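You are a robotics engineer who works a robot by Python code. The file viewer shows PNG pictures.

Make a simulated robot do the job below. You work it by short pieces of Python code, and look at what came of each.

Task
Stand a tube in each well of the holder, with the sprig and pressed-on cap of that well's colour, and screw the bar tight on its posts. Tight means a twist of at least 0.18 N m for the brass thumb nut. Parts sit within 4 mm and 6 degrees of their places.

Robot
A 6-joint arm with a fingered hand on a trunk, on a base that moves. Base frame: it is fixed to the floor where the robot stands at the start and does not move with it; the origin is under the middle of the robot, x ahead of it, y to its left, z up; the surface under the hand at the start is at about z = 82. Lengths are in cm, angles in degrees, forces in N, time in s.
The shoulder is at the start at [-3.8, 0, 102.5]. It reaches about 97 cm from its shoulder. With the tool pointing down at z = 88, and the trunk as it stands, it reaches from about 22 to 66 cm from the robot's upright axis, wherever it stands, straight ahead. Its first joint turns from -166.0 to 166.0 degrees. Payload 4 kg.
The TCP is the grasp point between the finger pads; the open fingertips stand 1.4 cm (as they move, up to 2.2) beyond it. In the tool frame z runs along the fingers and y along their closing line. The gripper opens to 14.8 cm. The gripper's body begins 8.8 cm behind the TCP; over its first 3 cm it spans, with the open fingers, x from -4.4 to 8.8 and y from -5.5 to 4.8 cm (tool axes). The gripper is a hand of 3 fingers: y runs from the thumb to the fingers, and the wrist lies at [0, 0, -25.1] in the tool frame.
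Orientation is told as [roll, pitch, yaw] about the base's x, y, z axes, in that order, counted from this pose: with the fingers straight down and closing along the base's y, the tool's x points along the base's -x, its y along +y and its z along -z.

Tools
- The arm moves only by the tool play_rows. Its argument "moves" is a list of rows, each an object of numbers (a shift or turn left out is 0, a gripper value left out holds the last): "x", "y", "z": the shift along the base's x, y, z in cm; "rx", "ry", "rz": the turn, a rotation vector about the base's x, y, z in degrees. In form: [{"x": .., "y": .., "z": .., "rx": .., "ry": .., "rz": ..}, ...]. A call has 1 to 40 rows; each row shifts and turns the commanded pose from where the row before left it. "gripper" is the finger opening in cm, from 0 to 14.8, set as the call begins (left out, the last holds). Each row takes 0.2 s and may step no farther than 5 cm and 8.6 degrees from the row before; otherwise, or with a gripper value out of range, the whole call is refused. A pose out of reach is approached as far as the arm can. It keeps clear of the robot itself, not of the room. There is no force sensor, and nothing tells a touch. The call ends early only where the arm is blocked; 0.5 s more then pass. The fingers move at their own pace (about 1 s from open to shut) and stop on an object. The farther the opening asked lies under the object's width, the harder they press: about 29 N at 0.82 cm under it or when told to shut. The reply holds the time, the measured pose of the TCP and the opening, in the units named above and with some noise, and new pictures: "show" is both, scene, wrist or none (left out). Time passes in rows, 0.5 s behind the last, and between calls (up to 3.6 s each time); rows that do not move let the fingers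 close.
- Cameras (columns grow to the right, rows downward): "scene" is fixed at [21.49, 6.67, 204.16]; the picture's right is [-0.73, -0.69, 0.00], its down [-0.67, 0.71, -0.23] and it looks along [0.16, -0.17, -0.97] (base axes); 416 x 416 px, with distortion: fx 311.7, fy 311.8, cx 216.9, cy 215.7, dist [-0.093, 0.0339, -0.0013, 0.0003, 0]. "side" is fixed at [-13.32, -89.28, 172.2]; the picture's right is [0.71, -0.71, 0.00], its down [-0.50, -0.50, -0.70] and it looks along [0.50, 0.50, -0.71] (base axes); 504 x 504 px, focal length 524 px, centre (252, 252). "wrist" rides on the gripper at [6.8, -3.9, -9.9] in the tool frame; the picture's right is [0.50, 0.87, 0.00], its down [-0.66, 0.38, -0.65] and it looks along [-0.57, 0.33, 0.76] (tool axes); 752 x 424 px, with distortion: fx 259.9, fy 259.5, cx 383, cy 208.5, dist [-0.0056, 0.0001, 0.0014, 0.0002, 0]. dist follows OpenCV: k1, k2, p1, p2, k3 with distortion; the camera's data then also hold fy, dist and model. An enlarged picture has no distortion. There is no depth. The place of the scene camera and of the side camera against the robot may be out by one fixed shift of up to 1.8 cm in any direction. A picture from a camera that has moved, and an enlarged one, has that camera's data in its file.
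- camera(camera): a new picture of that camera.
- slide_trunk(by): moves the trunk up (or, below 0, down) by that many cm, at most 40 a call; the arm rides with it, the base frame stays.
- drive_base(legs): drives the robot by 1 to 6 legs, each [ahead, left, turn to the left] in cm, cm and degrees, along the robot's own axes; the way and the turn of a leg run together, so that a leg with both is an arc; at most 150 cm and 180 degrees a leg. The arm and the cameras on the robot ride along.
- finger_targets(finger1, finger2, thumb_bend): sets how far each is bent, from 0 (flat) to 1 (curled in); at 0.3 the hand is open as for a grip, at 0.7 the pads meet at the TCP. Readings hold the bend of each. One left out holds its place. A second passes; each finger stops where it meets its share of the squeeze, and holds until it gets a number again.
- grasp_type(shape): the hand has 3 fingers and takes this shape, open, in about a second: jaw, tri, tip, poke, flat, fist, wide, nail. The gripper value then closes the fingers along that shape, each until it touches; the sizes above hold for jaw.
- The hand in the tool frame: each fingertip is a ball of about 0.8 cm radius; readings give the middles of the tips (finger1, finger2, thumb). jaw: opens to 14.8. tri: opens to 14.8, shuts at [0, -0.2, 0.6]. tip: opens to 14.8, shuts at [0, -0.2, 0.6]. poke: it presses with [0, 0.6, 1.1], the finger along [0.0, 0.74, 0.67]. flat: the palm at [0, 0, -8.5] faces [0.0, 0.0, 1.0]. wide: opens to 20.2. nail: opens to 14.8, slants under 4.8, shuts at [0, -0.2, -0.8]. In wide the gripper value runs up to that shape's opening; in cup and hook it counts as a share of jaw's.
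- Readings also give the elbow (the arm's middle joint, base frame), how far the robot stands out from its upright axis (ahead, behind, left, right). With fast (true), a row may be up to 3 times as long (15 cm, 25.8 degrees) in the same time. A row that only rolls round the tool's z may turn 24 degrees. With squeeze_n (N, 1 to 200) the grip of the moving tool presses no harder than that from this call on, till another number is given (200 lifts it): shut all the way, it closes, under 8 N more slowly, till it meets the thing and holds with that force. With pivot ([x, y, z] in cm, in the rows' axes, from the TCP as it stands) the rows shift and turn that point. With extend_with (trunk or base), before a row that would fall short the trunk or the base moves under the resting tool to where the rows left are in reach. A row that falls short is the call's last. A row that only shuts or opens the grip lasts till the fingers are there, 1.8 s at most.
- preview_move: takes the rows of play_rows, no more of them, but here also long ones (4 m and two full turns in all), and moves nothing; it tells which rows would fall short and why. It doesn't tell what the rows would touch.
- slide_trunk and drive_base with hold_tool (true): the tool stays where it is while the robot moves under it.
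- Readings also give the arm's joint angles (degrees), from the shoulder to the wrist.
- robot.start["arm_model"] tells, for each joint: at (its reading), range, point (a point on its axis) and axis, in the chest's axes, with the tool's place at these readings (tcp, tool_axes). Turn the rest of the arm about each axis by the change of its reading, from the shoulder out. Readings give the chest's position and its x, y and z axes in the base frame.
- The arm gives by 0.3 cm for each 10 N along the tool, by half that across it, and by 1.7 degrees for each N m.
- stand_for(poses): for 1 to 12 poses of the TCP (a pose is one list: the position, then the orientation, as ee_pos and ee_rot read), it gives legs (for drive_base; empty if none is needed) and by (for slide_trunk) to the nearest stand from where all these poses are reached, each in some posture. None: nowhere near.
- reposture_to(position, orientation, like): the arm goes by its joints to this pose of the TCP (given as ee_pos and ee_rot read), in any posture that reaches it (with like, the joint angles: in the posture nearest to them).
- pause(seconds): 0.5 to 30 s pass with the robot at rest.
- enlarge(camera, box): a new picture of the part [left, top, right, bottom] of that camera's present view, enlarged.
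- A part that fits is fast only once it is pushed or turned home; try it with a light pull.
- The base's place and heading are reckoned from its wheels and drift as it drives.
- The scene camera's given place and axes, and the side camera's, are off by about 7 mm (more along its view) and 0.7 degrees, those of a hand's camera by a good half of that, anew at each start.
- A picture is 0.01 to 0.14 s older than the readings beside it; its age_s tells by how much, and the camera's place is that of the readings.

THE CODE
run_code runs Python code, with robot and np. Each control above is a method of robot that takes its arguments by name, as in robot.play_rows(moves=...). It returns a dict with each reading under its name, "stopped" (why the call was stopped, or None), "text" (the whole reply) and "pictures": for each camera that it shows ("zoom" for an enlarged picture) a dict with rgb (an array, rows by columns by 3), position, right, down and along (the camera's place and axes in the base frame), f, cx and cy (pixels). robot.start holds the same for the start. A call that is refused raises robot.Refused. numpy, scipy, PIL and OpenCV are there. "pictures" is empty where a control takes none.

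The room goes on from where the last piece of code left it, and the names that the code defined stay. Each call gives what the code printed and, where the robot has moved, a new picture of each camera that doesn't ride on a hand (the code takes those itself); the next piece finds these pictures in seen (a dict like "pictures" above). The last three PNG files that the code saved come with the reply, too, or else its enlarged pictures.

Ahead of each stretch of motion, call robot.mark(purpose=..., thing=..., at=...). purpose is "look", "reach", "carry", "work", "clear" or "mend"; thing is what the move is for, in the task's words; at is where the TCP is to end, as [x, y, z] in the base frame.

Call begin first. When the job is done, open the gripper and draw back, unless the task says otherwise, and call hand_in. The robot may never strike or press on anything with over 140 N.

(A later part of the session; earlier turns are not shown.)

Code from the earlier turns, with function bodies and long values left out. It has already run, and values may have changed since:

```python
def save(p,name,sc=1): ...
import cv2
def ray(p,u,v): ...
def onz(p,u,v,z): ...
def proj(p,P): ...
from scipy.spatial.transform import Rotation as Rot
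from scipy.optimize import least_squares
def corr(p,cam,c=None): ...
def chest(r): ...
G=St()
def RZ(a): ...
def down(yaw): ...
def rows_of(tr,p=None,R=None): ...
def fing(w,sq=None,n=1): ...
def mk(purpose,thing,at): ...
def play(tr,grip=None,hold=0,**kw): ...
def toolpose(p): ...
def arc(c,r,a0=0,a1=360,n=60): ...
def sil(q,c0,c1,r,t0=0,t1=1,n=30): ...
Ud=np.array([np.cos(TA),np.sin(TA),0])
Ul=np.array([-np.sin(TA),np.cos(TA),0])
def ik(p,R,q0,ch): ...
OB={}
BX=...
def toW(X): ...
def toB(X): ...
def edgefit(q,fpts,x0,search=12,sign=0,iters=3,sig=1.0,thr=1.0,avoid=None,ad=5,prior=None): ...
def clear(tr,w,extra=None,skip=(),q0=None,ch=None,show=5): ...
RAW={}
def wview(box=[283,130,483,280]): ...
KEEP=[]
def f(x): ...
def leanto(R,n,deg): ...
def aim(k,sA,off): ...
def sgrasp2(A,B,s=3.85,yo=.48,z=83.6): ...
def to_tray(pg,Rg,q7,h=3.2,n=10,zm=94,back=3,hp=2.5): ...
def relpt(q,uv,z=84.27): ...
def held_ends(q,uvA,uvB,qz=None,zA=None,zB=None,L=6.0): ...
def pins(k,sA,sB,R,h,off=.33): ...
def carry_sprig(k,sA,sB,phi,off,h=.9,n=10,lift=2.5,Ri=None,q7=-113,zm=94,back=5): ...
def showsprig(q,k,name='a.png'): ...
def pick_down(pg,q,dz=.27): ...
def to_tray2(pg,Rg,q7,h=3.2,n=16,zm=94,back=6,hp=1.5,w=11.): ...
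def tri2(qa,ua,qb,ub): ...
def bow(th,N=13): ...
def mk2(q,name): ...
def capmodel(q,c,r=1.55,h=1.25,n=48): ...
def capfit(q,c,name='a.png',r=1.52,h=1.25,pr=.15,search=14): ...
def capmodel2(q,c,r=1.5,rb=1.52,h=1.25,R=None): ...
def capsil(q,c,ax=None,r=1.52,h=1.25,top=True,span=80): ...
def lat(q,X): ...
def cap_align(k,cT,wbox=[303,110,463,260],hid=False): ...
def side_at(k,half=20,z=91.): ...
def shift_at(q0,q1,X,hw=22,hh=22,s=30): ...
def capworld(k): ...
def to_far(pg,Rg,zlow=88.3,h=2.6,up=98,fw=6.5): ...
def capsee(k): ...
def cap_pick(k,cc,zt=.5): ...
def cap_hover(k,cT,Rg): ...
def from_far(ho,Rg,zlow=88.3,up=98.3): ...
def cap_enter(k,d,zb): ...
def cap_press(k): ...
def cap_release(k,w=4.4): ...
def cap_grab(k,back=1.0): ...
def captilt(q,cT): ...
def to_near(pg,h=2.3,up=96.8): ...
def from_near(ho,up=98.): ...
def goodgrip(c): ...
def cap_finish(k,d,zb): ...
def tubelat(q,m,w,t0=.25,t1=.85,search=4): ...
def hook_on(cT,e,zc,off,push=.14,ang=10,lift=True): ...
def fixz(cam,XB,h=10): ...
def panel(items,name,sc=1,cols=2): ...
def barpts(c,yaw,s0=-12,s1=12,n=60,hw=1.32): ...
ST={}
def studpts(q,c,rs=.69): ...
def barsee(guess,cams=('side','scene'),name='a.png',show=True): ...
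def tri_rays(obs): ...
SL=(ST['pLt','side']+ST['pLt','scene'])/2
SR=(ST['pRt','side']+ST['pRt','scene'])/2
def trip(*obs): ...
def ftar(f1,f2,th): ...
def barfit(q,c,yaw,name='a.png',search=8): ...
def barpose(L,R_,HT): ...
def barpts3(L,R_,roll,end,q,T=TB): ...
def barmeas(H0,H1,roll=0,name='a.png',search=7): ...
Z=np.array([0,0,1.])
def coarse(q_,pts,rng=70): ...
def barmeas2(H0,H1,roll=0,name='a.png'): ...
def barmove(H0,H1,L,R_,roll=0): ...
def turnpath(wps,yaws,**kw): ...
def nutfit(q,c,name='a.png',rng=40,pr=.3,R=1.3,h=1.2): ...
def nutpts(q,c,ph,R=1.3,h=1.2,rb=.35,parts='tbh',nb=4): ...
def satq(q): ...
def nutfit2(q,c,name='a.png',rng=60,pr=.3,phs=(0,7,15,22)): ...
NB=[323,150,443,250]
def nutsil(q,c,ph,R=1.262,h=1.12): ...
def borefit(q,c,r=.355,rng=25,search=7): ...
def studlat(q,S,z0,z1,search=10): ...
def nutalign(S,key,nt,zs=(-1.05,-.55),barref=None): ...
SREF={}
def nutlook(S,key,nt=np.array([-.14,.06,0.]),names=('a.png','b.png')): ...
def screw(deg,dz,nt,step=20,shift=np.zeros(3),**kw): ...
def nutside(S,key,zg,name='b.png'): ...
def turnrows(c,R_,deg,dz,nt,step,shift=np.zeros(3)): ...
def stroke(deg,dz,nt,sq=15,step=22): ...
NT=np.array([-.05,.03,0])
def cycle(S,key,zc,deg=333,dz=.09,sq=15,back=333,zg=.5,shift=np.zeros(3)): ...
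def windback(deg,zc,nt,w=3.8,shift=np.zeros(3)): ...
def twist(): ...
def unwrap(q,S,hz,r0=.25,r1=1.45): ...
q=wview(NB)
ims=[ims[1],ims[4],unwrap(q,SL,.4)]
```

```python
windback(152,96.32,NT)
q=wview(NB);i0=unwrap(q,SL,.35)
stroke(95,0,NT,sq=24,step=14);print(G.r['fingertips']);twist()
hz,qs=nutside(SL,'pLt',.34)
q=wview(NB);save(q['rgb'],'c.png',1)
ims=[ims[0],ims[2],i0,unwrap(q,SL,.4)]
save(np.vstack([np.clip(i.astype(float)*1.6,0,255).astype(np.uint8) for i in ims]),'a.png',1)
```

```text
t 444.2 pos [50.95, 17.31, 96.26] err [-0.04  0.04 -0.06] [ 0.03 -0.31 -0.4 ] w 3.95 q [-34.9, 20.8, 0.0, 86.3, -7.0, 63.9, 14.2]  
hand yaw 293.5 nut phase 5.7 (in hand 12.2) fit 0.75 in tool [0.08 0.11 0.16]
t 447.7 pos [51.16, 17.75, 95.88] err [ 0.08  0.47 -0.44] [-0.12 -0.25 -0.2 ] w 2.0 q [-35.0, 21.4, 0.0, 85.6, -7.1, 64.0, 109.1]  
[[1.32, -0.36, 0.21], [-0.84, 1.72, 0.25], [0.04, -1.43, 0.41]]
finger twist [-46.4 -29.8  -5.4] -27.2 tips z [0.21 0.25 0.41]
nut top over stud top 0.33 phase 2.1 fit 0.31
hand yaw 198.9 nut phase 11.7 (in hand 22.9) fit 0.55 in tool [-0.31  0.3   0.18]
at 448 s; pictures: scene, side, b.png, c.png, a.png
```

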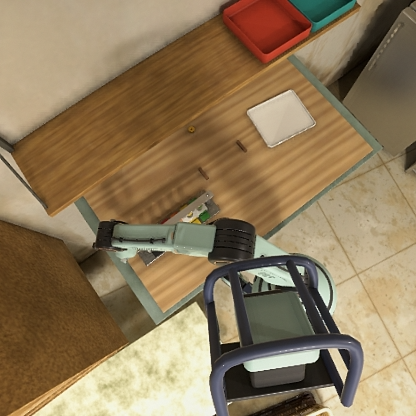

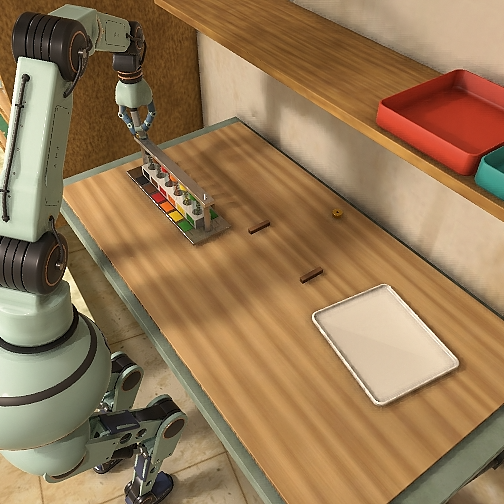

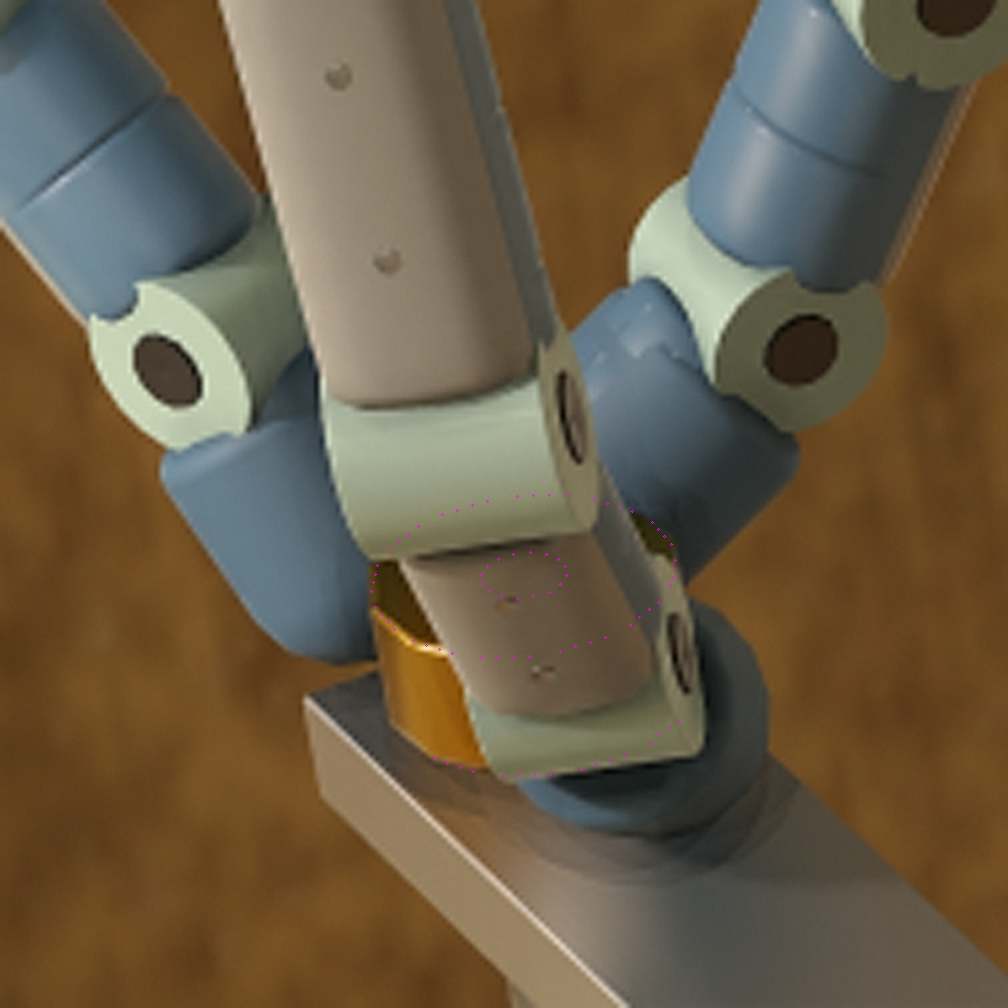

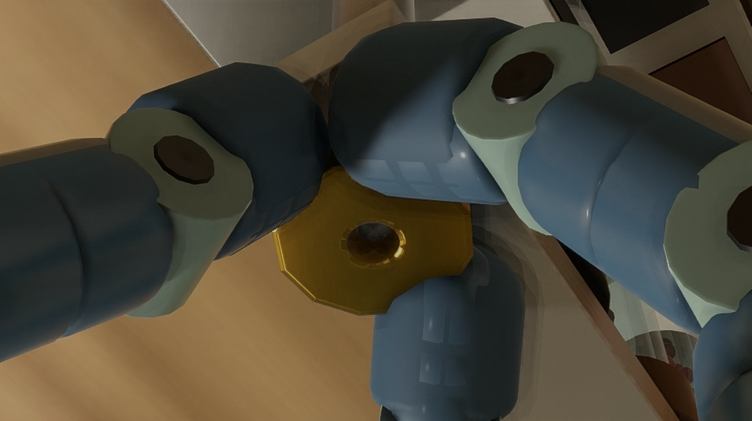

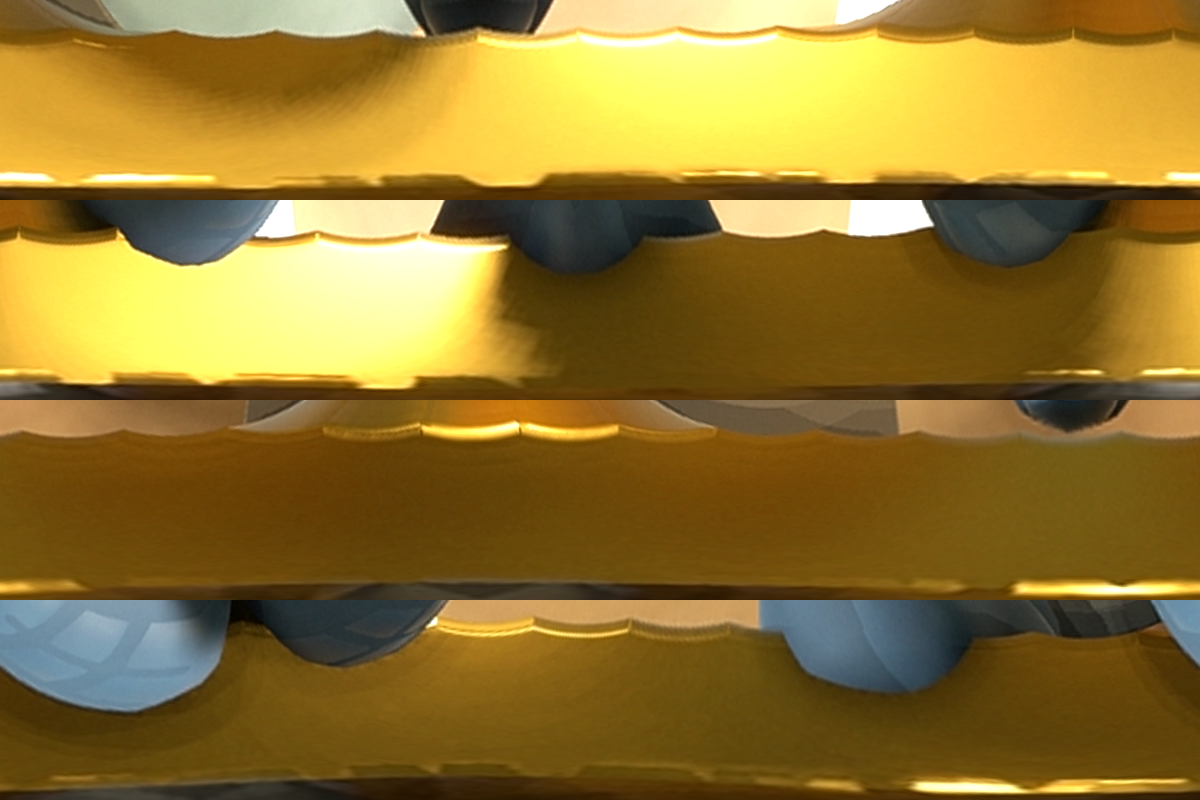

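```python
def wfull():
    wz=robot.camera(camera='wrist')['pictures']['wrist'];q=corr(wz,'wrist');RAW[id(q)]=wz;KEEP.append(q);return q
qa=wfull();ra=dict(G.r)
fing(3.9);qb=wfull();print(ra['ee_rot'],G.r['ee_rot'],ra['joint angles'],G.r['joint angles'])
save(np.vstack([qa['rgb'],qb['rgb']]),'a.png',1)
q=wview(NB);i1=unwrap(q,SL,.35);save(np.vstack([np.clip(i.astype(float)*1.6,0,255).astype(np.uint8) for i in [ims[1],ims[3],i1]]),'b.png',1)
hz,qs=nutside(SL,'pLt',.34,'c.png')
```

```text
t 448.9 pos [50.93, 17.23, 96.03] err [-0.15 -0.05 -0.29] [-0.35 -0.22 -0.4 ] w 4.05 q [-34.9, 21.0, 0.0, 86.2, -7.2, 64.0, 109.2]  
[0.2, 0.2, -161.2] [0.4, 0.1, -161.4] [-35.0, 21.4, 0.0, 85.6, -7.1, 64.0, 109.1] [-34.9, 21.0, 0.0, 86.2, -7.2, 64.0, 109.2]
hand yaw 198.5 nut phase 10.5 (in hand 22.0) fit 0.62 in tool [ 0.17 -0.1   0.09]
nut top over stud top 0.37 phase 9.5 fit 0.50
at 449 s; pictures: scene, side, a.png, b.png, c.png
```

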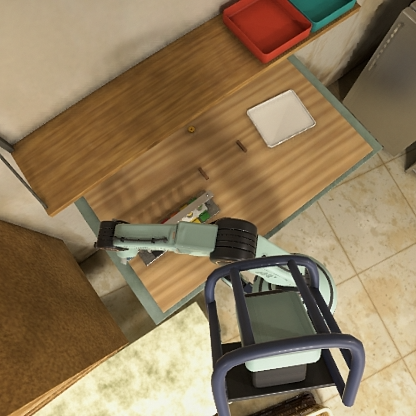

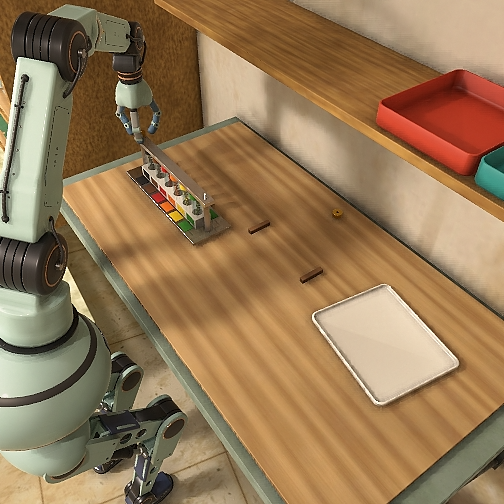

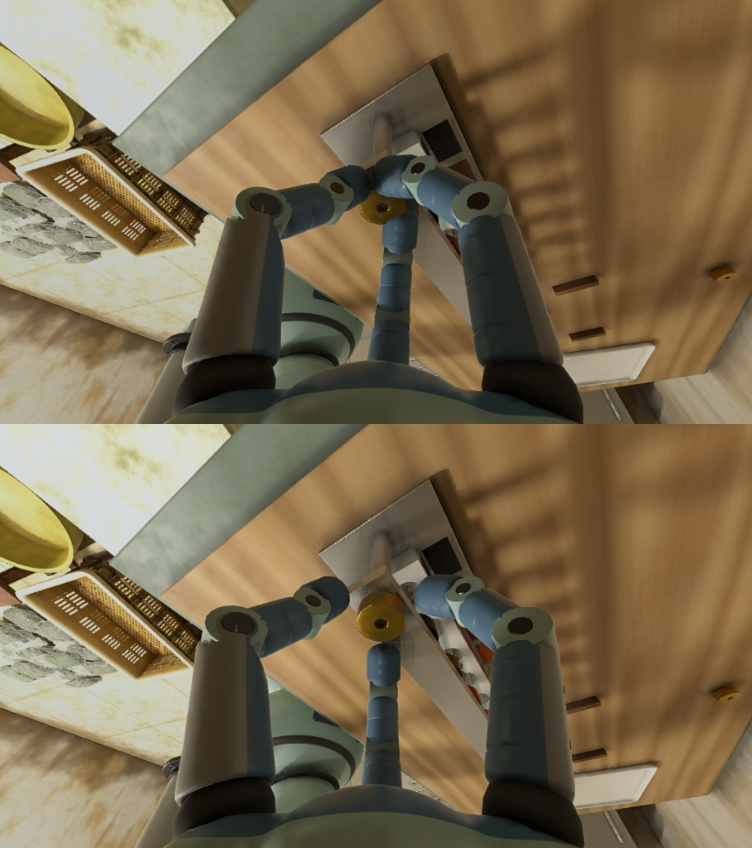

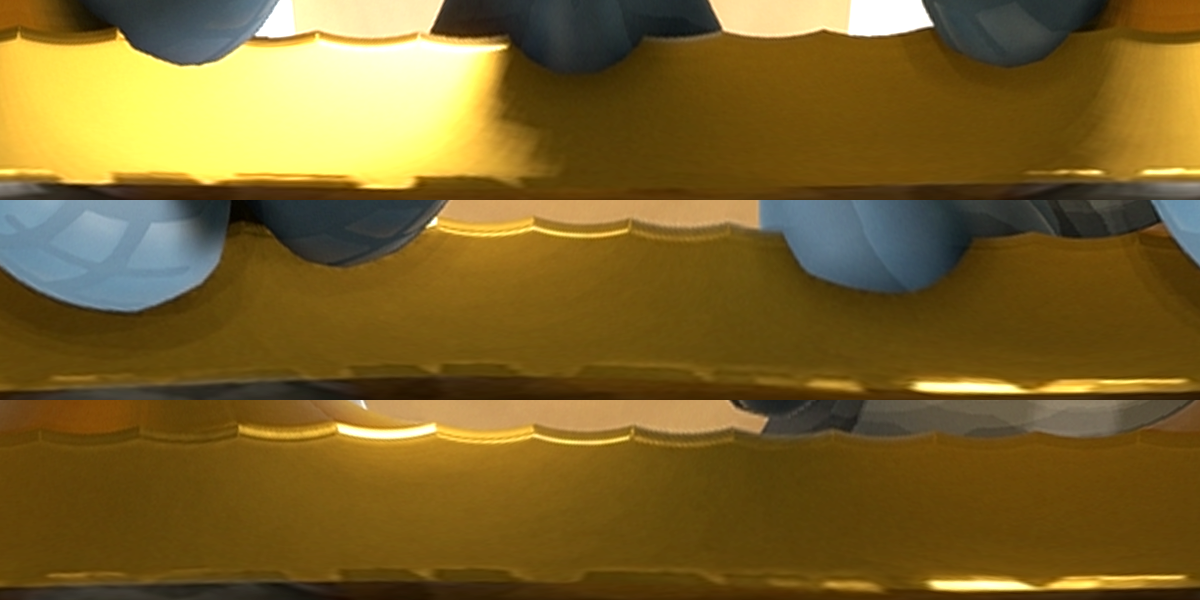

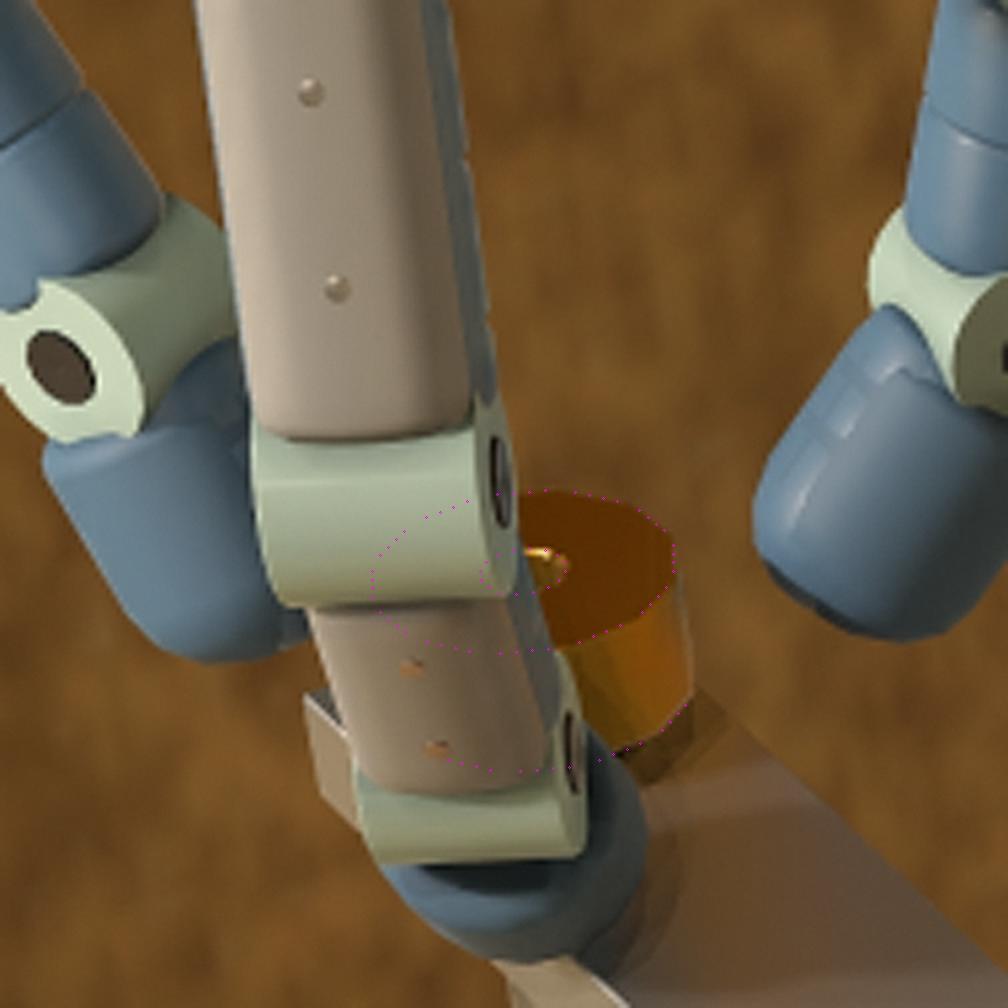

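```python
def relpose(qa,qb):
    ga=cv2.cvtColor(qa['rgb'],cv2.COLOR_RGB2GRAY);gb=cv2.cvtColor(qb['rgb'],cv2.COLOR_RGB2GRAY)
    m=np.full(ga.shape,255,np.uint8);m[140:,165:600]=0;m[340:,130:620]=0
    p=cv2.goodFeaturesToTrack(ga,500,.004,5,mask=m);p2,st,er=cv2.calcOpticalFlowPyrLK(ga,gb,p,None,winSize=(17,17),maxLevel=2)
    p3,st2,_=cv2.calcOpticalFlowPyrLK(gb,ga,p2,None,winSize=(17,17),maxLevel=2);ok=(st[:,0]>0)&(np.linalg.norm(p3-p,axis=2)[:,0]<.15)
    p=p[ok,0]+.5;p2=p2[ok,0]+.5;X=[];U=[]
    for (u,v),w in zip(p,p2):
        o_,d=ray(qa,u,v)
        if d[2]>-.15: continue
        P=onz(qa,u,v,83.3);Pw=toW(P)
        if not(24<Pw@Ud<88 and -85<Pw@Ul<38): P=onz(qa,u,v,0)
        X.append(P);U.append(w)
    X=np.array(X);U=np.array(U);a,B=toolpose(RAW[id(qa)])
    def cam(x):
        R=Rot.from_rotvec(np.radians(x[3:])).as_matrix();return dict(qa,position=a+x[:3]+R@(qa['position']-a),right=R@qa['right'],down=R@qa['down'],along=R@qa['along'])
    so=least_squares(lambda x:(proj(cam(x),X)-U).ravel(),np.zeros(6)+1e-3,loss='cauchy',f_scale=.15)
    print(len(X),'pts; med',np.median(np.abs(so.fun)).round(3),'shift',so.x[:3].round(2),'turn',so.x[3:].round(3))
    q0=np.array(G.r['joint angles'],float);ch=chest(G.r);p_,R_=G.p,G.R
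    qA,_,_=ik(p_,R_,q0,ch);qB,_,_=ik(p_+so.x[:3],Rot.from_rotvec(np.radians(so.x[3:])).as_matrix()@R_,qA,ch);print('joint spring-back',(qB-qA).round(2));return so.x
relpose(qa,qb)
```

```text
376 pts; med 0.136 shift [-0.28 -0.44  0.04] turn [-0.17  0.08 -0.21]
joint spring-back [ 0.19 -0.64  0.    0.96 -0.08 -0.17  0.1 ]
at 449 s; pictures: none, as the robot has not moved
```

```python
q0=wview(NB);i0=unwrap(q0,SL,.35);qo=wfull()
stroke(19,0,NT,sq=28,step=5);print(G.r['fingertips']);twist()
q=wview(NB);save(q['rgb'],'c.png',1);i1=unwrap(q,SL,.35);qa=wfull()
```

```text
hand yaw 198.5 nut phase 10.6 (in hand 22.1) fit 0.61 in tool [ 0.17 -0.1   0.08]
t 451.3 pos [50.9, 17.24, 95.91] err [-0.19 -0.02 -0.41] [-0.4  0.2 -0.6] w 2.32 q [-34.9, 21.4, 0.0, 85.8, -7.1, 64.6, 128.4]  
[[1.58, 0.76, 0.51], [-1.11, 1.1, 0.5], [-0.01, -1.88, 0.46]]
finger twist [ -1.7 -11.2  -5. ] -6.0 tips z [0.51 0.5  0.46]
hand yaw 179.4 nut phase 14.1 (in hand 14.7) fit 0.46 in tool [ 0.22 -0.14 -0.09]
at 451 s; pictures: scene, side, c.png
```

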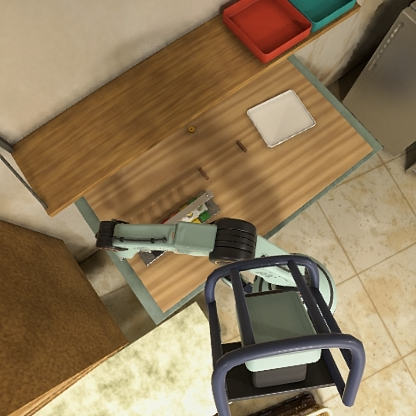

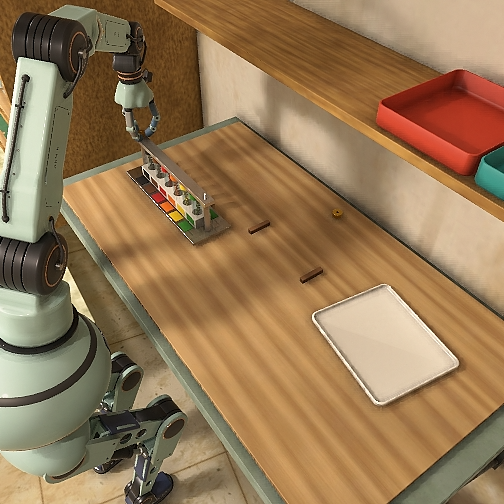

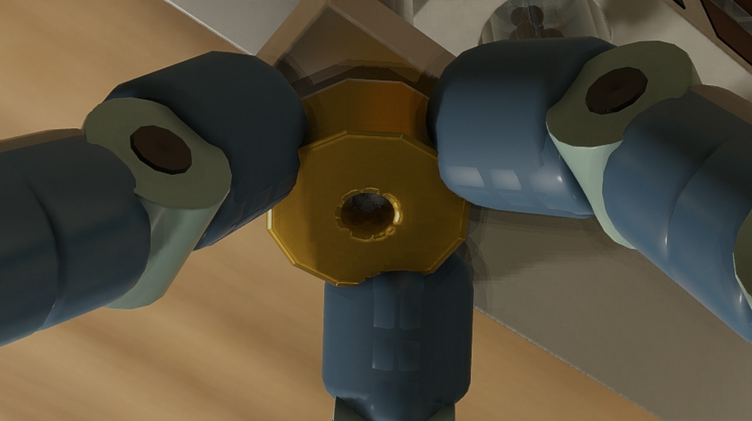

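```python
fing(3.9);qb=wfull();relpose(qa,qb)
q=wview(NB);i2=unwrap(q,SL,.35)
save(np.vstack([np.clip(i.astype(float)*1.6,0,255).astype(np.uint8) for i in [i0,i1,i2]]),'b.png',1)
```

```text
t 452.5 pos [51.02, 17.39, 96.1] err [-0.07  0.13 -0.22] [-0.4  0.1 -0.7] w 4.08 q [-35.0, 21.4, 0.0, 85.4, -7.1, 64.8, 128.5]  
341 pts; med 0.153 shift [0.1  0.09 0.26] turn [ 0.06 -0.09 -0.13]
joint spring-back [-0.04 -0.02  0.   -0.43  0.02  0.34  0.12]
hand yaw 179.3 nut phase 10.7 (in hand 11.4) fit 0.69 in tool [ 0.11 -0.06  0.15]
at 453 s; pictures: scene, side, b.png
```

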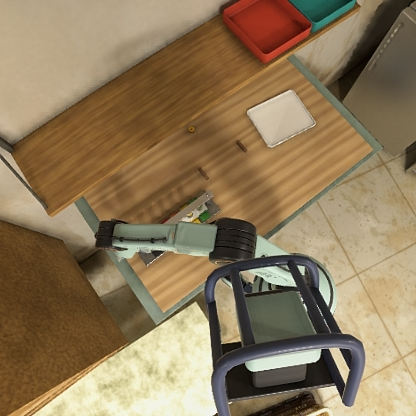

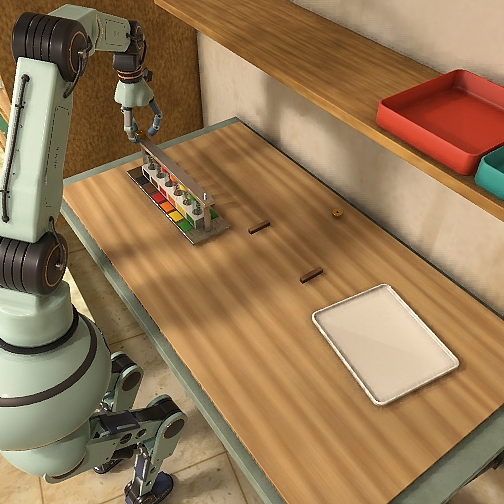

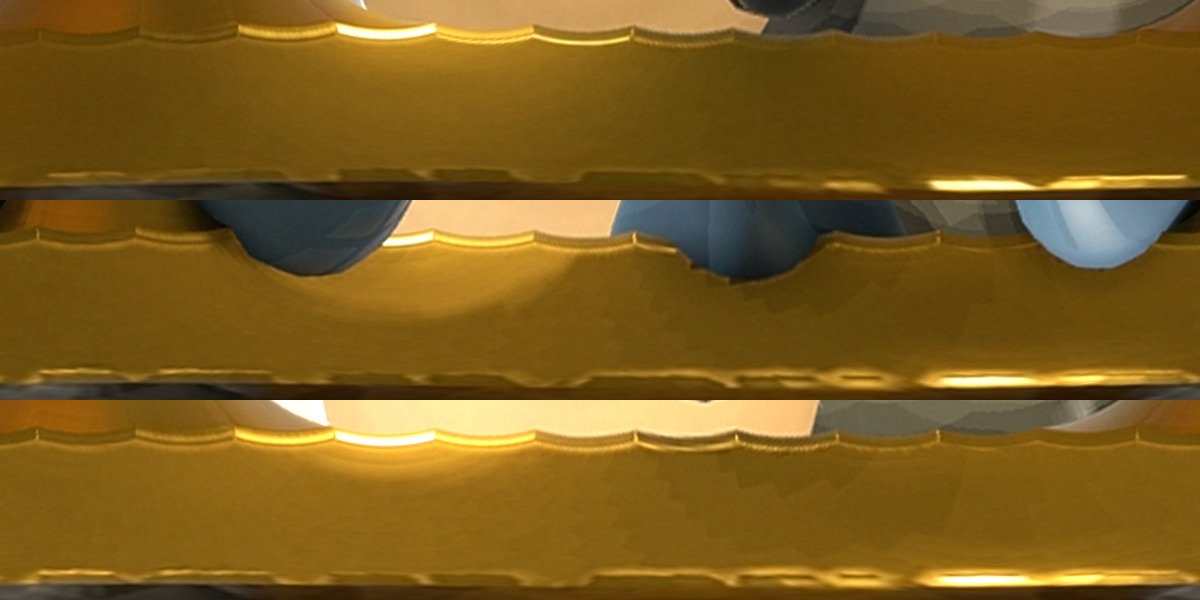

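```python
def firm(deg,lead,n=6,wait=4,sq=200,close=True):
    c=G.p+G.R@np.r_[NT[:2],0];R_=G.R.copy();tr=[(G.p,G.R)]*wait
    for s in np.arange(1,n+1)/n:
        R=RZ(-deg*s)@R_;tr.append((c-R@np.r_[NT[:2],0]+R@[lead*s,0,0],R))
    return play(tr,**(dict(grip=0,squeeze_n=sq) if close else {}))
firm(20,.28);print(G.r['fingertips']);twist()
q=wview(NB);save(q['rgb'],'c.png',1);i1=unwrap(q,SL,.35);qa=wfull()
save(np.vstack([np.clip(i.astype(float)*1.6,0,255).astype(np.uint8) for i in [i2,i1]]),'b.png',1)
```

```text
t 455.5 pos [50.93, 17.53, 96.06] err [-0.43  0.38 -0.26] [-0.25  0.2   0.  ] w 2.01 q [-34.8, 21.5, 0.0, 85.4, -6.8, 64.7, 147.6]  
[[1.82, 0.49, 0.67], [-1.32, 0.8, 0.38], [-0.09, -1.73, 0.48]]
finger twist [-9.3 -3.  -8.1] -6.8 tips z [0.67 0.38 0.48]
hand yaw 159.9 nut phase 9.9 (in hand 30.0) fit 0.54 in tool [ 0.28 -0.04  0.11]
at 456 s; pictures: scene, side, c.png, b.png
```

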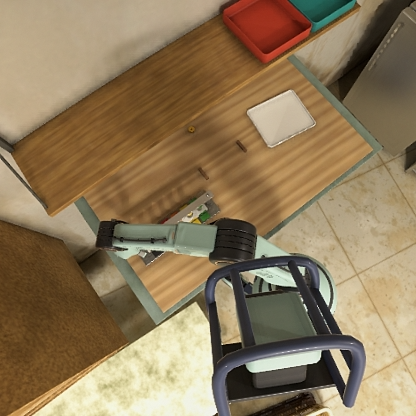

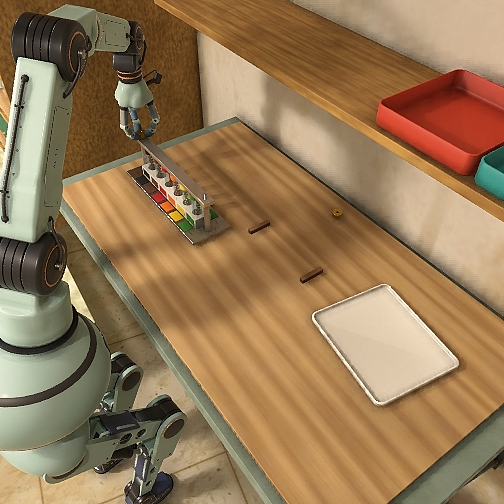

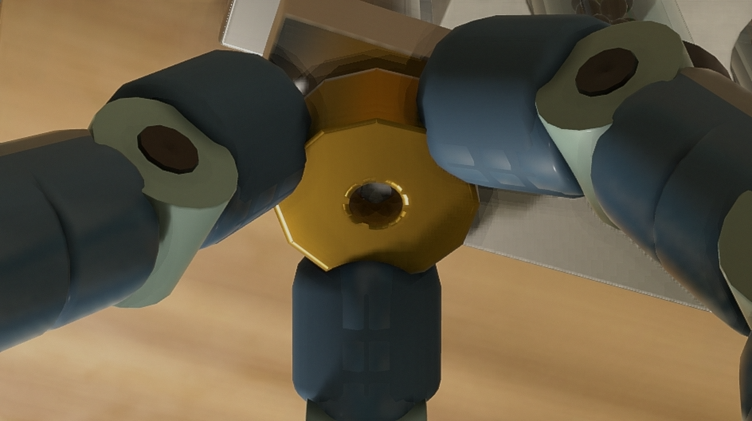

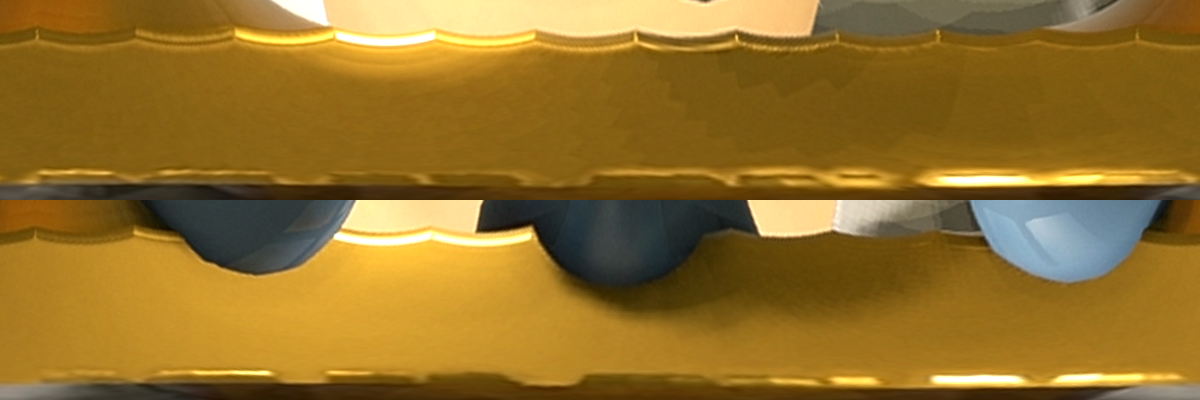

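```python
mk('clear','brass thumb nut',G.p+[0,0,3])
fing(4.2);qb=wfull();x=relpose(qa,qb);print('twist N m',-x[5]/1.7)
q=wview(NB);i2=unwrap(q,SL,.35);hz,qs=nutside(SL,'pLt',.35)
```

```text
t 456.5 pos [51.35, 17.27, 96.24] err [-0.01  0.12 -0.08] [-0.41  0.04 -0.5 ] w 4.33 q [-34.7, 21.6, 0.0, 85.1, -6.9, 64.8, 148.0]  
313 pts; med 0.19 shift [ 0.39 -0.2   0.11] turn [-0.04 -0.14 -0.54]
joint spring-back [ 0.36  0.18  0.   -0.56 -0.04  0.24  0.17]
twist N m 0.31925991255272307
hand yaw 159.5 nut phase 10.1 (in hand 0.7) fit 0.57 in tool [-0.09 -0.1   0.15]
nut top over stud top 0.31 phase 1.1 fit 0.34
at 457 s; pictures: scene, side, b.png
```

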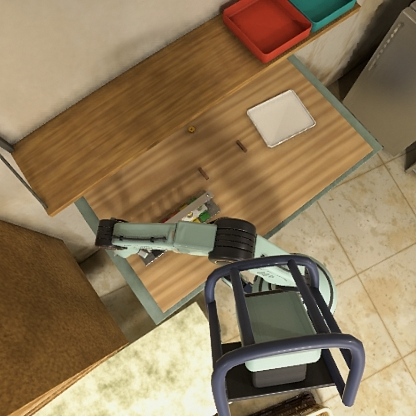

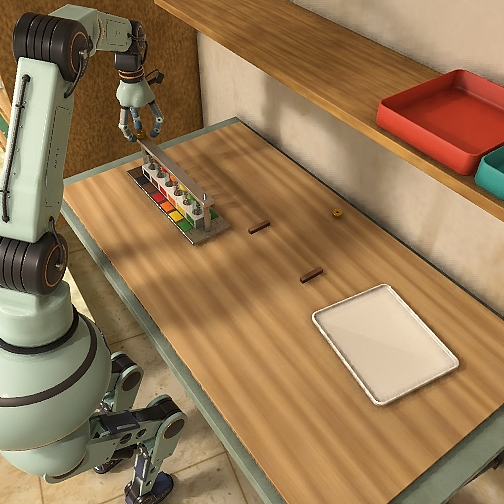

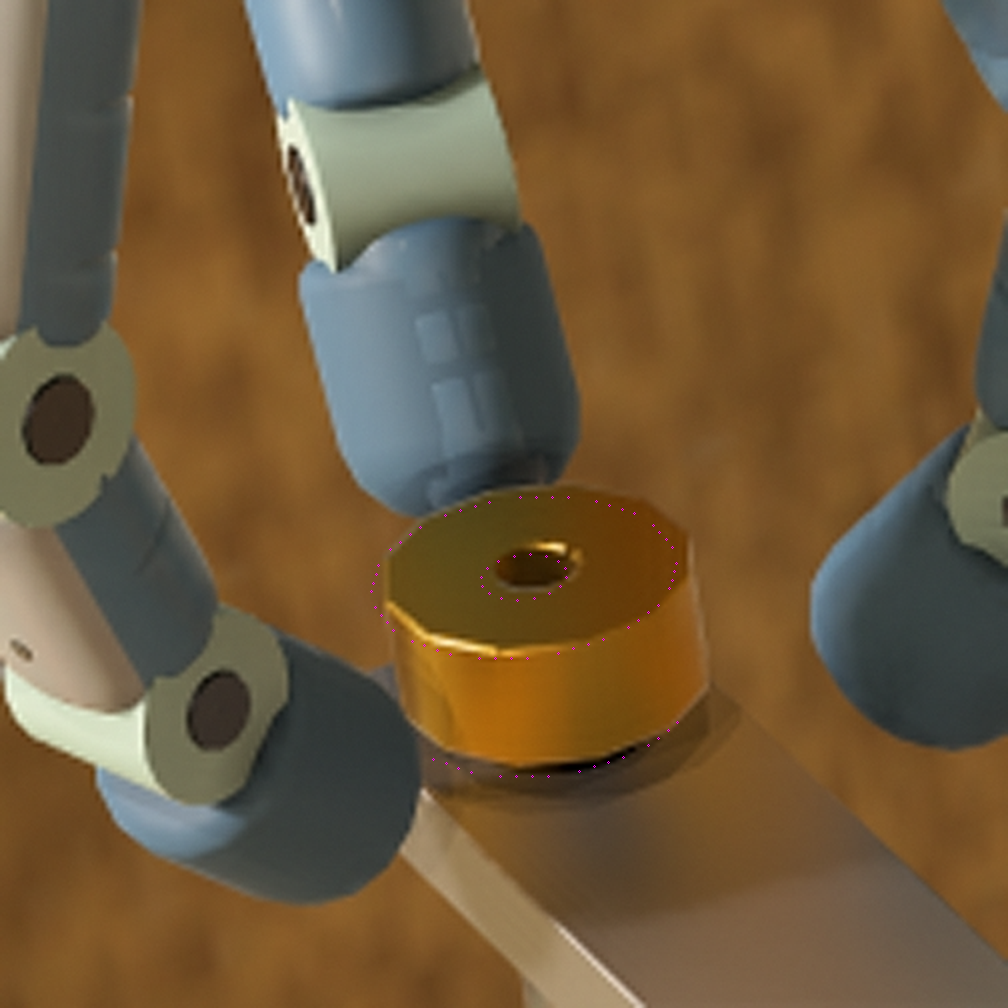

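```python
def studfit(key,c,name):
    it=[];ob=[];out={}
    for cam in('side','scene'):
        q_=fixz(cam,c-[0,0,.5],h=12 if cam=='side' else 6)
        def f(x):
            s=np.r_[x[:2],c[2]];A1=arc(s,.2,n=24);A2=sil(q_,s-Z*.95,s-Z*.2,.29,n=16);return np.vstack([A1[0],A2[0]]),np.vstack([A1[1],A2[1]])
        best=None
        for dx in((0,0),(.08,0),(-.08,0),(0,.08),(0,-.08)):
            x,e,fr,E=edgefit(q_,f,c[:2]+dx,search=5,thr=.5,sig=1.2)
            if best is None or fr>best[2]: best=(x,e,fr)
        x,e,fr=best;print(cam,x-c[:2],round(e,2),round(fr,2));it.append((q_,f(x)[0]));out[cam]=np.r_[x,c[2]]
    panel(it,name,sc=2);return out
o2=studfit('pRt',SR,'a.png');print('old side ref',SREF['pRt']-SR,'old scene',ST['pRt','scene']-SR)
OB['nutL']=(*toW(SL)[:2],1.35,96.1);OB.pop('nA',None)
nB=np.array([73.42,-32.25,84.79]);YB=56
pg=np.r_[nB[:2]+[.3,-.03],84.9]
y0=YB-360+(G.r['ee_rot'][2]+.5-YB)%360;print(y0)
pA=G.p+Z*2.6;pB=toB(52*Ud+2*Ul);pB[2]=99.;pC=toB(55.5*Ud-9*Ul);pC[2]=93;pD=toB(62*Ud-15*Ul);pD[2]=88.8;pE=pg+Z*2.8
tr=turnpath([(pA,2.),(pA+Z*.6-4*Ul+.5*Ud,),(pB,),(pC,),(pD,),(pE-2.5*Ud+Z*.5,),(pE,2)],[y0,y0,y0+15,y0+105,y0+165,y0+205,YB-2,YB],v=4.2,w=22,rnd=1.0)
Q,best,e=clear([(p-[.15,0,0],R) for p,R in tr],4.2,show=8);print([p.round(1) for p,R in tr])
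print(robot.preview_move(moves=rows_of(tr+[(pg,tr[-1][1])]))['text'][:600])
```

```text
side [0.02 0.04] 0.41 0.48
scene [-0.06  0.09] 0.25 0.77
old side ref [-0.01 -0.04  0.  ] old scene [-0.    0.05  0.  ]
-200.0
19 rows; ikerr 0.01 far 72.4 qmin [ -35.    6.   12.   -7.   53. -163.] qmax [ 17.  66. 104.   3.  92. 147.] dq 25.6 [('shelf', (0.39, 15)), ('nutL', (0.64, 0)), ('bar', (0.81, 8)), ('studR', (1.07, 9)), ('studL', (1.67, 0)), ('nB', (1.7, 17)), ('postR', (1.84, 9)), ('tG', (2.09, 8))]
[array([51.4, 17.1, 97.3]), array([51.3, 16.3, 98.9]), array([51.2, 13.4, 99.4]), array([51.1,  9.3, 99.4]), array([51.1,  5.2, 99.3]), array([51.1,  1. , 99.2]), array([51. , -3.2, 99.1]), array([51.2, -7.2, 98.4]), array([ 51.7, -10.9,  96.5]), array([ 52.3, -14.5,  94.6]), array([ 53.2, -18.1,  92.6]), array([ 55.5, -21. ,  90.9]), array([ 57.9, -24. ,  89.1]), array([ 61.3, -26.2,  88.7]), array([ 64.9, -28.3,  88.5]), array([ 68.4, -30.2,  88.3]), array([ 70.9, -31.6,  88.2]), array([ 72.8, -32.1,  87.9]), array([ 73.7, -32.3,  87.7])]
every row is in reach
fingertips at the last pose, as now bent (base frame): [[71.0, -33.5, 84.1], [73.8, -29.3, 84.1], [76.1, -33.9, 84.1]]
at 457 s; pictures: scene, side
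```

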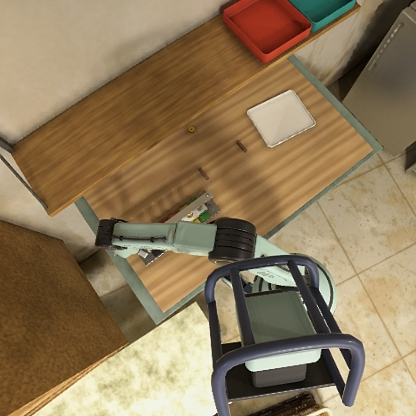

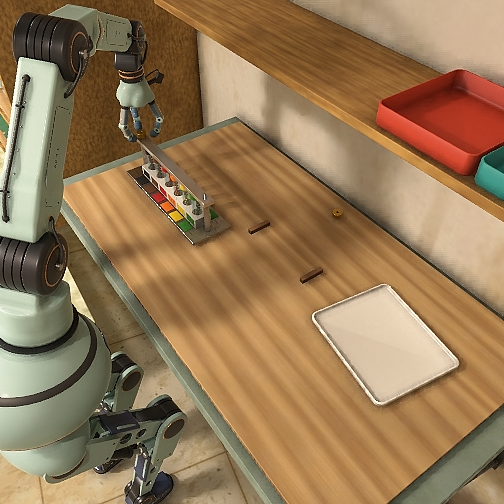

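```python
nrad=(nB-[4.7,-12.2,0])*[1,1,0];nrad/=np.linalg.norm(nrad)
RB=leanto(down(YB),-nrad,2.);print(RB[:,2],nrad)
if RB[:,2]@nrad<0: RB=leanto(down(YB),nrad,2.)
print(RB[:,2])
q0=Q[-8]
for z in(86.3,87.,87.7):
    out=[]
    for s in(16,13,10,8,6,4,2,0):
        Qx,b,e=clear([(np.r_[(pg-s*nrad)[:2],z],RB)],4.2,q0=q0,show=0);out.append((s,b['shelf'][0],round(Qx[-1][3])))
    print(z,out)
clear([(pg,RB)],4.2,q0=q0);clear([(pg,down(YB))],4.2,q0=q0)
```

```text
[-0.03  0.01 -1.  ] [ 0.96 -0.28  0.  ]
[ 0.03 -0.01 -1.  ]
86.3 [(16, 4.4, 92), (13, 3.13, 84), (10, 2.25, 76), (8, 1.87, 69), (6, 1.79, 62), (4, 2.06, 54), (2, 2.86, 44), (0, 4.61, 30)]
87.0 [(16, 3.95, 91), (13, 2.68, 84), (10, 1.78, 75), (8, 1.43, 69), (6, 1.36, 62), (4, 1.66, 54), (2, 2.41, 44), (0, 4.25, 29)]
87.7 [(16, 3.53, 91), (13, 2.25, 83), (10, 1.33, 75), (8, 1.0, 69), (6, 0.96, 62), (4, 1.2, 53), (2, 1.97, 43), (0, 3.91, 28)]
1 rows; ikerr 0.00 far 71.4 qmin [  17.   58.   32.    3.   78. -163.] qmax [  17.   58.   32.    3.   78. -163.] dq 0 [('table', (0.02, 0)), ('nB', (0.57, 0)), ('shelf', (5.4, 0)), ('studR', (12.4, 0)), ('bar', (12.55, 0))]
1 rows; ikerr 0.00 far 72.2 qmin [  17.   64.   20.    3.   86. -163.] qmax [  17.   64.   20.    3.   86. -163.] dq 0 [('table', (0.1, 0)), ('nB', (0.59, 0)), ('shelf', (7.14, 0)), ('bar', (9.33, 0)), ('studR', (9.38, 0))]
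at 457 s; pictures: none, as the robot has not moved
```

```python
RB=leanto(down(YB),nrad,1.2)
if RB[:,2]@nrad<0: RB=leanto(down(YB),-nrad,1.2)
def W(d,l,z): p=toB(d*Ud+l*Ul);p[2]=z;return p
def S_(s,z): return np.r_[(pg-s*nrad)[:2],z]
wps=[(G.p+Z*2.7,2.),(G.p+Z*3.2-4*Ul+.5*Ud,),(W(52.5,-6,99.2),),(W(54.3,-13.5,95.5),),(W(57,-16.5,89.8),),(S_(13,86.6),),(S_(7,86.4),3.5),(S_(3,87.0),3),(S_(0,87.3),2)]
tr=turnpath(wps,[y0,y0,y0+18,y0+125,y0+170,y0+200,y0+235,YB,YB,YB],v=4.2,w=22,rnd=.9)
n=len(tr);dR=Rot.from_matrix(RB@down(YB).T).as_rotvec()
tr=[(p,Rot.from_rotvec(dR*np.clip((i-(n-8))/5,0,1)).as_matrix()@R) for i,(p,R) in enumerate(tr)]
BX['rest1']=(np.r_[(58.7*Ud-12.5*Ul)[:2],84.5],3.2,.7,84.55);BX['rest2']=(np.r_[(58.7*Ud-28.5*Ul)[:2],84.5],3.2,.7,84.55)
Q,best,e=clear([(p-[.15,0,0],R) for p,R in tr],4.3,show=9);print([p.round(1) for p,R in tr]);print(Q[::2,3].round())
print(robot.preview_move(moves=rows_of(tr+[(pg,tr[-1][1])]))['text'][:300])
```

```text
21 rows; ikerr 0.00 far 71.9 qmin [ -35.    4.   26.   -7.   52. -164.] qmax [ 17.  59. 105.   4.  83. 147.] dq 27.4 [('nB', (0.53, 18)), ('nutL', (0.68, 0)), ('bar', (1.49, 0)), ('table', (1.62, 16)), ('shelf', (1.64, 17)), ('studL', (1.71, 0)), ('studR', (1.86, 9)), ('postL', (2.77, 0)), ('rest1', (2.79, 14))]
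[array([51.4, 17.1, 97.3]), array([51.3, 16.4, 99. ]), array([51.2, 13.6, 99.4]), array([51.1,  9.6, 99.5]), array([50.9,  5.5, 99.4]), array([50.8,  1.3, 99.4]), array([50.6, -2.9, 99.3]), array([50.5, -7. , 99.3]), array([ 50.3, -11.2,  99.2]), array([ 50.3, -15.2,  98.6]), array([ 50.6, -19. ,  96.8]), array([ 51.2, -22.3,  94.5]), array([ 52.5, -24.3,  91.2]), array([ 55.3, -26.1,  88.9]), array([ 58.9, -27.6,  87.5]), array([ 62.3, -28.9,  86.6]), array([ 65.6, -29.9,  86.5]), array([ 68.6, -30.8,  86.6]), array([ 71. , -31.5,  87. ]), array([ 72.8, -32. ,  87.2]), array([ 73.7, -32.3,  87.3])]
[ 85.  84.  87.  92.  96.  99. 101. 103. 104. 104. 105. 104. 103.  97.
  88.  80.  69.  59.  48.  36.  26.]
every row is in reach
fingertips at the last pose, as now bent (base frame): [[71.0, -33.5, 84.1], [73.8, -29.3, 84.1], [76.1, -33.9, 84.2]]
at 457 s; pictures: scene, side
```

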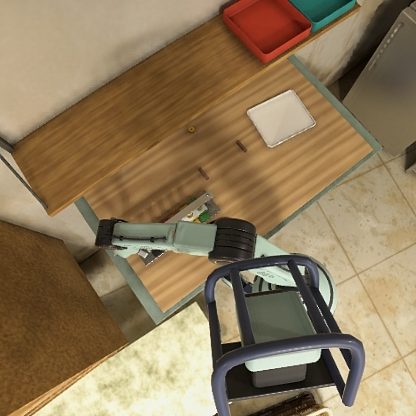

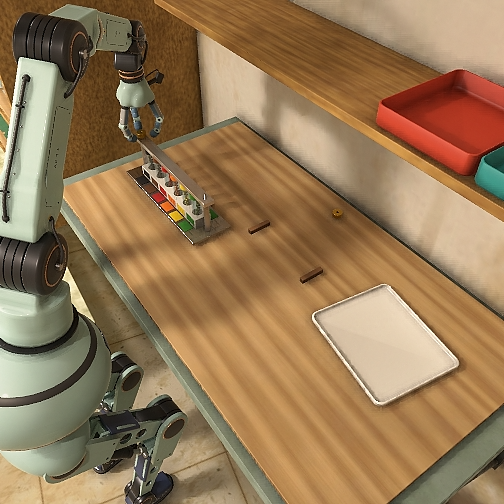

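```python
tr=[(p+Z*[.1,.3,.25,.15][i-(n-4)] if i>=n-4 else p,R) for i,(p,R) in enumerate(tr)]
Q,best,e=clear([(p-[.15,0,0],R) for p,R in tr],4.3,show=6)
mk('reach','brass thumb nut',pg)
play(tr,fast=True)
q=wview([323,125,443,225]);a,B=toolpose(RAW[id(q)]);print('pic-cmd',a-G.p,G.r['trunk travel left (down, up)'],G.r['chest position'])
x=nutfit2(q,nB+[0,0,0],'a.png',rng=90);t=B.T@(x[:3]-a);print('in tool',t)
```

```text
21 rows; ikerr 0.00 far 71.9 qmin [ -35.    4.   26.   -7.   52. -164.] qmax [ 17.  59. 105.   4.  83. 147.] dq 27.4 [('nutL', (0.68, 0)), ('nB', (0.73, 18)), ('bar', (1.49, 0)), ('shelf', (1.58, 17)), ('table', (1.62, 16)), ('studL', (1.71, 0))]
t 461.3 pos [73.49, -32.22, 87.12] err [-0.23  0.06 -0.33] [ 0.17  0.18 -0.6 ] w 4.3 q [17.3, 60.1, 0.0, 24.6, 3.3, 84.0, -162.4]  
pic-cmd [-0.19  0.06 -0.43] [-17.5, 14.2] [1.81, -12.12, 103.02]
nut [ 73.62 -32.66  84.73  17.76] 0.25 0.95
in tool [ 0.33 -0.28  2.29]
at 461 s; pictures: scene, side, a.png
```

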